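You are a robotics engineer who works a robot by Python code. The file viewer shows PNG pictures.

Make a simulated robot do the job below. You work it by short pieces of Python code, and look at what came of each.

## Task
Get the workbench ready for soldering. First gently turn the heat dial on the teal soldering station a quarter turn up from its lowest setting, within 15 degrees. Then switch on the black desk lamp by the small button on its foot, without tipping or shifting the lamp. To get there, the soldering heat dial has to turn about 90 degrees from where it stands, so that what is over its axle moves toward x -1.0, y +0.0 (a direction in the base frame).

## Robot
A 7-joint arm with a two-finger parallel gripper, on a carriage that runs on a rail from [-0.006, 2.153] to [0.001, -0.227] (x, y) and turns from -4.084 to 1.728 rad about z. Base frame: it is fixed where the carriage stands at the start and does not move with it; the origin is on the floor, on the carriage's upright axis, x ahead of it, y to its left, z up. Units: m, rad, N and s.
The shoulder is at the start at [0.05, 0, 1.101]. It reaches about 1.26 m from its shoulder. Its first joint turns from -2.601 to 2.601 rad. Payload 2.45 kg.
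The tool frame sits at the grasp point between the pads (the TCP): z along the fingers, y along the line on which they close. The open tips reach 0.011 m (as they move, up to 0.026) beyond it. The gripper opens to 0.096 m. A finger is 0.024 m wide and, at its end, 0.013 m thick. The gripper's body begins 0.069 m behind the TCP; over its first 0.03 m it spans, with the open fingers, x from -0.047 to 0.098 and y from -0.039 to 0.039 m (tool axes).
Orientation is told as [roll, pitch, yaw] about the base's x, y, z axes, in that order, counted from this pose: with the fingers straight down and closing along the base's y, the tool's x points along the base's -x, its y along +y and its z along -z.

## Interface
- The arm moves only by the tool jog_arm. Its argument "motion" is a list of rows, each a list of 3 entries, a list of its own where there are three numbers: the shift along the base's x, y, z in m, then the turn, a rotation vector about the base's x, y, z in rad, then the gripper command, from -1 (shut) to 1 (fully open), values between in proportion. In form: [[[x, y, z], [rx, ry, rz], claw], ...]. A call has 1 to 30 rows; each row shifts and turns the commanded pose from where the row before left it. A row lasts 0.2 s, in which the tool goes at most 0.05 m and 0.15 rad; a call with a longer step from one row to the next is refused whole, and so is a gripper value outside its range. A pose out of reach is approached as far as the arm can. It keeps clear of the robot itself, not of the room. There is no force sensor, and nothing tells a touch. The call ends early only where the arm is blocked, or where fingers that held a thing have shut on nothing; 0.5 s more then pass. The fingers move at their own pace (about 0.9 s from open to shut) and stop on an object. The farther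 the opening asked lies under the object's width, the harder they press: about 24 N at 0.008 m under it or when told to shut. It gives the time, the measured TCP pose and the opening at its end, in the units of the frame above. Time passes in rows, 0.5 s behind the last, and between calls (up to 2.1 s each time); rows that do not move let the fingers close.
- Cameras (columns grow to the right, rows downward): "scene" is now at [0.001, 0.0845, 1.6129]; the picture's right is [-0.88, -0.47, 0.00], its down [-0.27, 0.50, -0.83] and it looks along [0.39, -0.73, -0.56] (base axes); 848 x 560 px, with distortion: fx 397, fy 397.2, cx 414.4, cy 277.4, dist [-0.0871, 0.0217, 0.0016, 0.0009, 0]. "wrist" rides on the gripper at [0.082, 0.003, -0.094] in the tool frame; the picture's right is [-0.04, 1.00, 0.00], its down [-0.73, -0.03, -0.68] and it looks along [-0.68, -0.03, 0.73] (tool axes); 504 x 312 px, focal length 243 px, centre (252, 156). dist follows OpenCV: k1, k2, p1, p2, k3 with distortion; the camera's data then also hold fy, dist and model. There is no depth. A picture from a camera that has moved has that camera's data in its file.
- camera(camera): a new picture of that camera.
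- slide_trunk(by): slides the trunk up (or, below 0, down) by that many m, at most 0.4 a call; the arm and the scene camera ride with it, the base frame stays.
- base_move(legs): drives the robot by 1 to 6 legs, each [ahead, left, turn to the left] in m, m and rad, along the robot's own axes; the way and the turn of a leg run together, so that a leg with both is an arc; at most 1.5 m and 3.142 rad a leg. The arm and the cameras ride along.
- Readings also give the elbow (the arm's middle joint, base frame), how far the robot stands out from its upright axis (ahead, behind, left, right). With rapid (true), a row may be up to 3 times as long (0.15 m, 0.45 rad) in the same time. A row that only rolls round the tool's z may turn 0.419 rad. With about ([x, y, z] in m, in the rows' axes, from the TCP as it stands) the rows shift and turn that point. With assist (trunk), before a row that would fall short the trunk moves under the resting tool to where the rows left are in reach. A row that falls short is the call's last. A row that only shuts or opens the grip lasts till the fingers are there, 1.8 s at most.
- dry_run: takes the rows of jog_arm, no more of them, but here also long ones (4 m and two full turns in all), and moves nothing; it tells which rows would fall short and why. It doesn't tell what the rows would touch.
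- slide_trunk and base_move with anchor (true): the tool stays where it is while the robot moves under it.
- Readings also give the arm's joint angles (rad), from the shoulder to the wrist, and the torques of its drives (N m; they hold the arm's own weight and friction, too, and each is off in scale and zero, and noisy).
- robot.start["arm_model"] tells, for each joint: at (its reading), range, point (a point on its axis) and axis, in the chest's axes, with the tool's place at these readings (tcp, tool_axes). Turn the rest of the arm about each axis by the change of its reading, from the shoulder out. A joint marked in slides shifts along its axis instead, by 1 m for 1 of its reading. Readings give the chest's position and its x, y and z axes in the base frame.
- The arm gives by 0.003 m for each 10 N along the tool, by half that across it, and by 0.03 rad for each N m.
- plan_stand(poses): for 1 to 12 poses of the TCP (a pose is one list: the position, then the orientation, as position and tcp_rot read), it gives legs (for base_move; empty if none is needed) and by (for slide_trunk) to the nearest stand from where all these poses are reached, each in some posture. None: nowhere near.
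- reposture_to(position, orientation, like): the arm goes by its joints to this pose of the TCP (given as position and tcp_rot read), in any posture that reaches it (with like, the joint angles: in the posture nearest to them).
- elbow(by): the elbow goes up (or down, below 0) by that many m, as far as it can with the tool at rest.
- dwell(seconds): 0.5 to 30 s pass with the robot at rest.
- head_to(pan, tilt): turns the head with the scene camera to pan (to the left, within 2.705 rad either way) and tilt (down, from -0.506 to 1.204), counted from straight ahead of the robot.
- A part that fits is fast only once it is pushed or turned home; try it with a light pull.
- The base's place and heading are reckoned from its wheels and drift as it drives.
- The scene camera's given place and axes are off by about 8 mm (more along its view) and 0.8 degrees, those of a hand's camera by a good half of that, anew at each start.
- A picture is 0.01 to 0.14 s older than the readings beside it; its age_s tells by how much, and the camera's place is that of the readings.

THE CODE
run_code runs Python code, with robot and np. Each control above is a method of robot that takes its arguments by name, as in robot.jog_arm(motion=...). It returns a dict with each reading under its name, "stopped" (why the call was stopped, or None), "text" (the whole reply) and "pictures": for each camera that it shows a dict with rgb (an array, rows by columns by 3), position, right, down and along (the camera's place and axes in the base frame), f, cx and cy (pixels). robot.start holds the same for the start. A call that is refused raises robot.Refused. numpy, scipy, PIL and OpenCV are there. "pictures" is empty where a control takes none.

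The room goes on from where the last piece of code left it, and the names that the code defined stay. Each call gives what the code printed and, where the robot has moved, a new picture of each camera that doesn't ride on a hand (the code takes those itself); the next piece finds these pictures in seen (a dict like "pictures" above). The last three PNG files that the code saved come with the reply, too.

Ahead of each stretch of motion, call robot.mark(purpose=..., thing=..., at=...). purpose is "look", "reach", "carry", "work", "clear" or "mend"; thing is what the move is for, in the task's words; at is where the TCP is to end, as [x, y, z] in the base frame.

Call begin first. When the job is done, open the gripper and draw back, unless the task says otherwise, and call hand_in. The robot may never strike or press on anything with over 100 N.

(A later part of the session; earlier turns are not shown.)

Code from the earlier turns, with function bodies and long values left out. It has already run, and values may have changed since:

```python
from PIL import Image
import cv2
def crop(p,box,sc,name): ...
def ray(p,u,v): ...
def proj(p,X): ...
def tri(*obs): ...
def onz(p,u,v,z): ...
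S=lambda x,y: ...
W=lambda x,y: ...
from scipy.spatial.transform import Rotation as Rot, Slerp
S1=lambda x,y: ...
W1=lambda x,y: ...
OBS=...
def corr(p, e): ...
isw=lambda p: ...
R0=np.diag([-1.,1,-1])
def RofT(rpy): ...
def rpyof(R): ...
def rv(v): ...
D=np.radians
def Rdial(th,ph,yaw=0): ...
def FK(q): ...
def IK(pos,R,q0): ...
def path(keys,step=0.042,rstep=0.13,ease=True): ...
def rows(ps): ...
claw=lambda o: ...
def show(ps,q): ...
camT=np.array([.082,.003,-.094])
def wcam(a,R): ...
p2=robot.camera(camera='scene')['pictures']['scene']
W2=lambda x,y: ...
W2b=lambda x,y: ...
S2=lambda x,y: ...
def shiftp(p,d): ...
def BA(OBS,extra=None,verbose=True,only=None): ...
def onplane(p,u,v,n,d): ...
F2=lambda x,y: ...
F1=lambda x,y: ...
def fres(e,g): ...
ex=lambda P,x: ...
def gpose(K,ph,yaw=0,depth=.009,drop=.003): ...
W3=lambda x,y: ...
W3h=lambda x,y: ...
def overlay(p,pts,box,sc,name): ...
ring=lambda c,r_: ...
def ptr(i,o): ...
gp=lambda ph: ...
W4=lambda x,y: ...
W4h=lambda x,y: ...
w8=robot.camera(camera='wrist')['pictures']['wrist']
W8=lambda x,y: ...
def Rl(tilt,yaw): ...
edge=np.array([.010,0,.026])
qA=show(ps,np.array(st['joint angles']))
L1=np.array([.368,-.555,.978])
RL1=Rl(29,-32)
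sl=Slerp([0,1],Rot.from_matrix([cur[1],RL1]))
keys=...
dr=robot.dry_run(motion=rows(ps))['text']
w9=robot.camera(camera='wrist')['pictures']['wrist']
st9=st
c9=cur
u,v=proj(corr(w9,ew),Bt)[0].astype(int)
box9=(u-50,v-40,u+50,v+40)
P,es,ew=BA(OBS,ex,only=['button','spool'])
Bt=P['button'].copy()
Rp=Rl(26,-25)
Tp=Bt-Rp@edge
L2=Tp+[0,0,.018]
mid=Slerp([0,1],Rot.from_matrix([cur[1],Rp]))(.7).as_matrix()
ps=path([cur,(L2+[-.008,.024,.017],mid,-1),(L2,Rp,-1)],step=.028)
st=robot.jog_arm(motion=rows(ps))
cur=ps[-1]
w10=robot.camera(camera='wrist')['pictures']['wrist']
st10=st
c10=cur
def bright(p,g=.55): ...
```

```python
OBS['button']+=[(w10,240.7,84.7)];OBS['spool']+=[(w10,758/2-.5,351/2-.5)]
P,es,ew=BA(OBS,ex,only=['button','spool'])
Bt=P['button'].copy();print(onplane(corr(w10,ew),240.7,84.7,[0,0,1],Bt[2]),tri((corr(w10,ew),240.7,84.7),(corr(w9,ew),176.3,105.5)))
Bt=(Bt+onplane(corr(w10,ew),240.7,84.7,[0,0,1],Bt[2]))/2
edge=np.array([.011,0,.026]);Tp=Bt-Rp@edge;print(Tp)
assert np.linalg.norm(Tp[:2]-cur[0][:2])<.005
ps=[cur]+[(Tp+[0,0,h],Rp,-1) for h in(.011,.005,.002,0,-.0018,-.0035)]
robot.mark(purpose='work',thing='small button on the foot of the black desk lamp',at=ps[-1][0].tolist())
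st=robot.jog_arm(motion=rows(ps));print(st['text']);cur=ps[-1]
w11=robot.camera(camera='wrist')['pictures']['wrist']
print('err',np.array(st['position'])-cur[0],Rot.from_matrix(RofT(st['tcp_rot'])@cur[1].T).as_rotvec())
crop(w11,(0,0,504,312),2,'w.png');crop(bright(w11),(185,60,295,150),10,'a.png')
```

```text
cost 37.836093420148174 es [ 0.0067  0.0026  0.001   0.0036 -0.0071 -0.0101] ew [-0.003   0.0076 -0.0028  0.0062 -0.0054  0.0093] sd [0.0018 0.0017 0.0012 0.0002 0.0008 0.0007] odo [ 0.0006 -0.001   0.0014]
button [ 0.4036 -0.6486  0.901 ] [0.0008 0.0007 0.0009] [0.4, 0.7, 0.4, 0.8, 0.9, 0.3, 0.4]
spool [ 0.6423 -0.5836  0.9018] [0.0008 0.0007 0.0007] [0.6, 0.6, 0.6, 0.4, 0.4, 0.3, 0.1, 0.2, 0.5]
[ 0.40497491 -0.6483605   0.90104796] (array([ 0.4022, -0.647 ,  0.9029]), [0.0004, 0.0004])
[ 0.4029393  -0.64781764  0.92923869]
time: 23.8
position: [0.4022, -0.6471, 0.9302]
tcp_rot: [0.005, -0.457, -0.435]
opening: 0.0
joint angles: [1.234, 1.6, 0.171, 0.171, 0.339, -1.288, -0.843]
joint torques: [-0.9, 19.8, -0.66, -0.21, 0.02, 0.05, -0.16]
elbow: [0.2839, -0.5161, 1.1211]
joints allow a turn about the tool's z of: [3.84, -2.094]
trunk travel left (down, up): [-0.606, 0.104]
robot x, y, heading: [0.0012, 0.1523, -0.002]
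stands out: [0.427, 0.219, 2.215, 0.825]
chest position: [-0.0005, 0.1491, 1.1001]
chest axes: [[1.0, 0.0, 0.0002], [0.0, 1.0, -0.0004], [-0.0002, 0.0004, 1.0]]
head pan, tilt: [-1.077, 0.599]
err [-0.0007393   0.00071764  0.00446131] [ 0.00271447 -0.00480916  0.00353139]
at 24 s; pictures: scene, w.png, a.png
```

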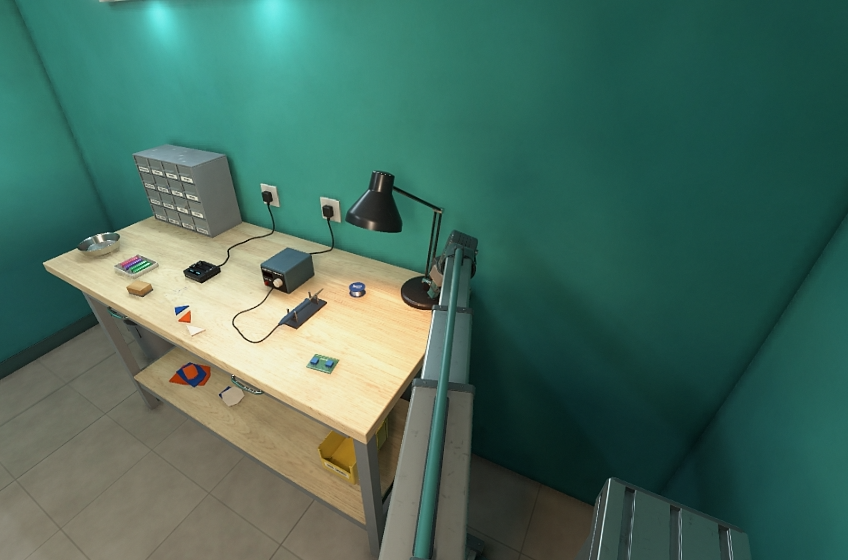

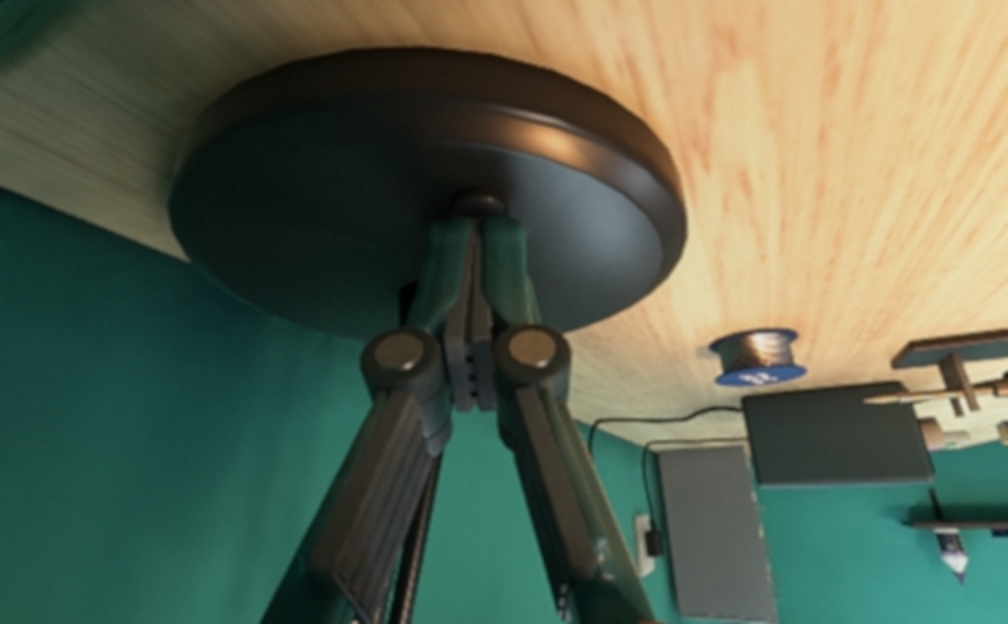

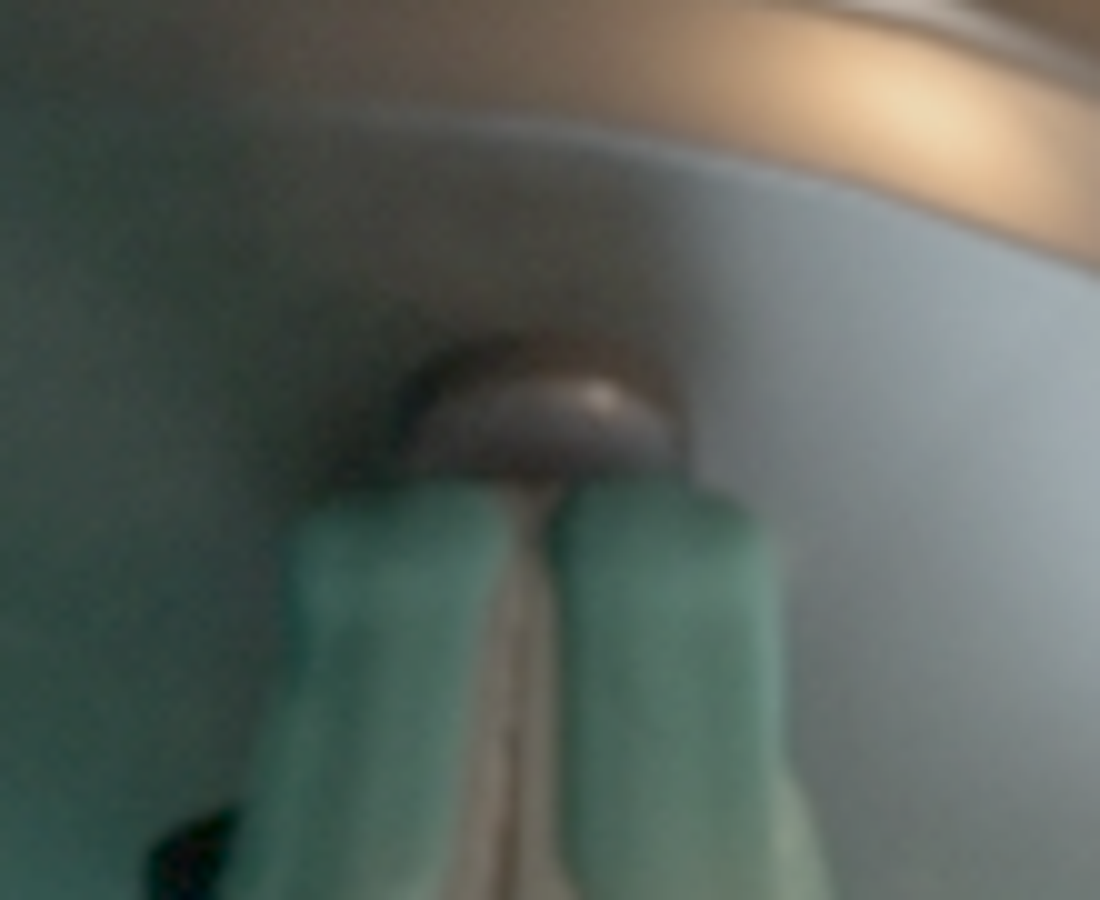

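```python
End=np.array([.29,-.58,1.03])
robot.mark(purpose='clear',thing='black desk lamp',at=End.tolist())
up=(cur[0]+[0,0,.012],Rp,-1)
ps=[cur]+path([up,(cur[0]+[-.015,.008,.042],Rp,-1),(End,Rp,1)],step=.032,ease=False)
st=robot.jog_arm(motion=rows(ps));print(st['text']);cur=ps[-1]
w12=robot.camera(camera='wrist')['pictures']['wrist'];p12=robot.camera(camera='scene')['pictures']['scene']
overlay(w12,[P[k] for k in('button','pivot','corner','spool')],(0,0,504,312),2,'w.png')
box=(220,155,470,385)
Image.fromarray(np.hstack([np.array(Image.fromarray(q['rgb']).crop(box).resize((750,690),Image.BICUBIC)) for q in(p2,p12)])).save('a.png')
g=lambda q:cv2.resize(cv2.cvtColor(q['rgb'],cv2.COLOR_RGB2GRAY),None,fx=4,fy=4,interpolation=cv2.INTER_CUBIC)
a,b=g(p2),g(p12)
for nm,(x0,y0,x1,y1) in dict(foot=(398,272,450,312),shade=(345,168,405,235),station=(258,245,317,295),iron=(277,288,328,330),spool=(346,280,370,300),pcb=(304,351,340,377)).items():
    m=cv2.matchTemplate(b[4*y0-20:4*y1+20,4*x0-20:4*x1+20],a[4*y0:4*y1,4*x0:4*x1],cv2.TM_CCOEFF_NORMED);_,v,_,l=cv2.minMaxLoc(m);print(nm,(np.array(l)-20)/4,round(v,2))
```

```text
time: 25.9
position: [0.29, -0.5787, 1.03]
tcp_rot: [0.003, -0.455, -0.433]
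opening: 0.0961
joint angles: [1.351, 1.744, 0.127, 0.127, 0.36, -1.463, -0.906]
joint torques: [-1.75, 23.61, 5.91, 5.47, 0.48, 0.44, -0.19]
elbow: [0.1807, -0.443, 1.2086]
joints allow a turn about the tool's z of: [3.84, -2.094]
trunk travel left (down, up): [-0.606, 0.104]
robot x, y, heading: [0.0012, 0.1523, -0.002]
stands out: [0.33, 0.219, 2.215, 0.79]
chest position: [-0.0004, 0.1487, 1.1]
chest axes: [[1.0, 0.0, 0.0], [0.0, 1.0, 0.0], [0.0, 0.0, 1.0]]
head pan, tilt: [-1.077, 0.599]
foot [0. 0.] 0.94
shade [0. 0.] 1.0
station [0. 0.] 0.94
iron [0. 0.] 0.99
spool [0. 0.] 0.95
pcb [0. 0.] 0.96
at 26 s; pictures: scene, w.png, a.png
```

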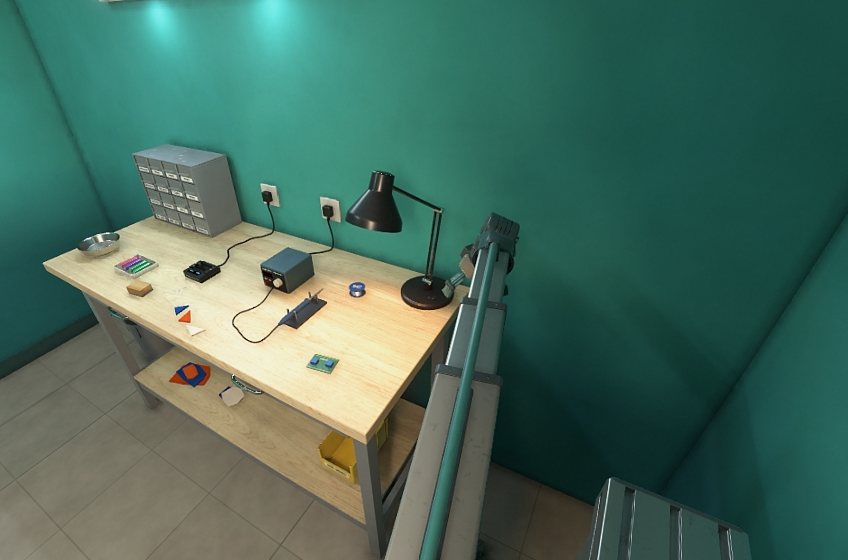

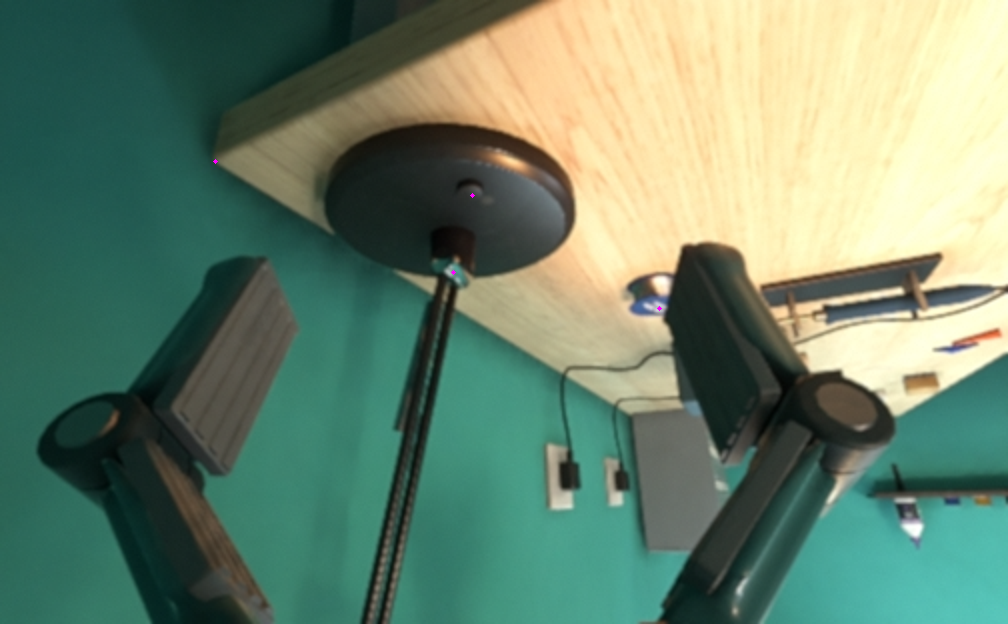

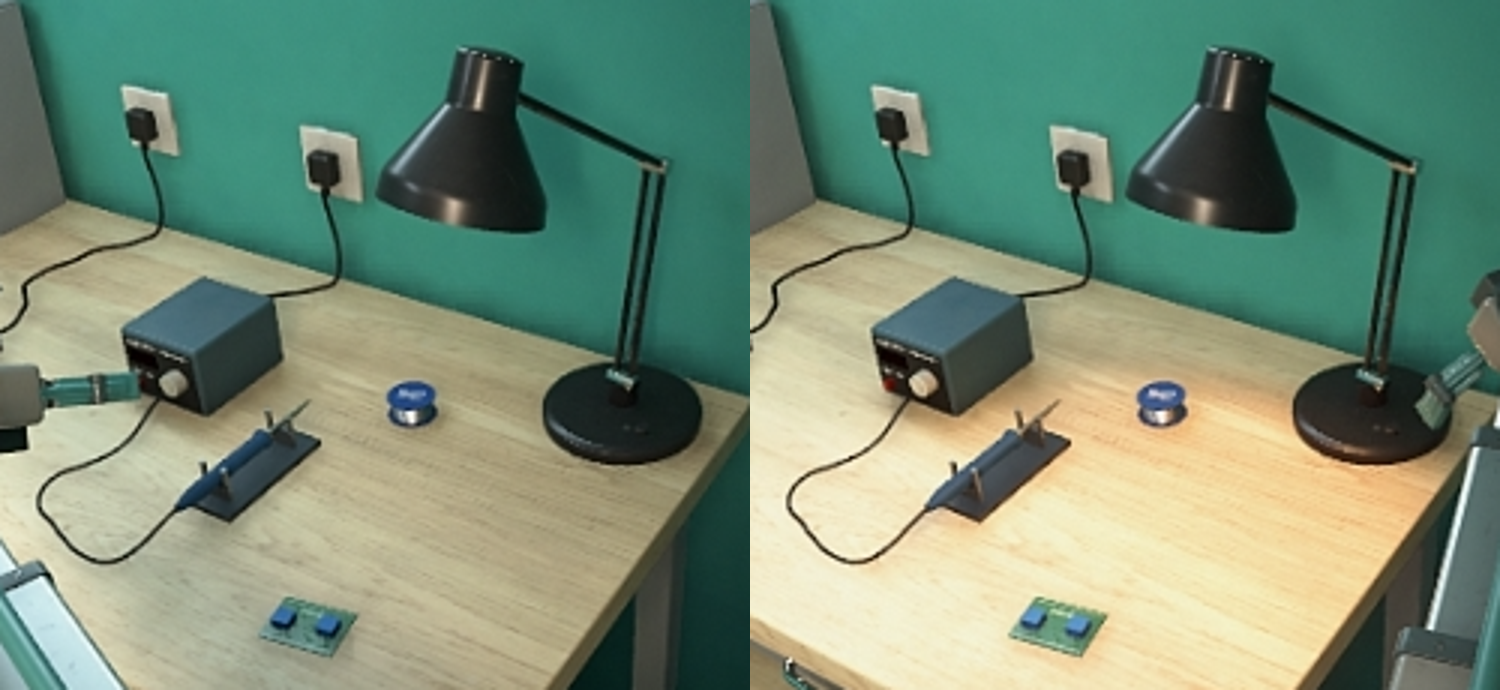

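Request:
hand_in()

```text
Handed in.
```

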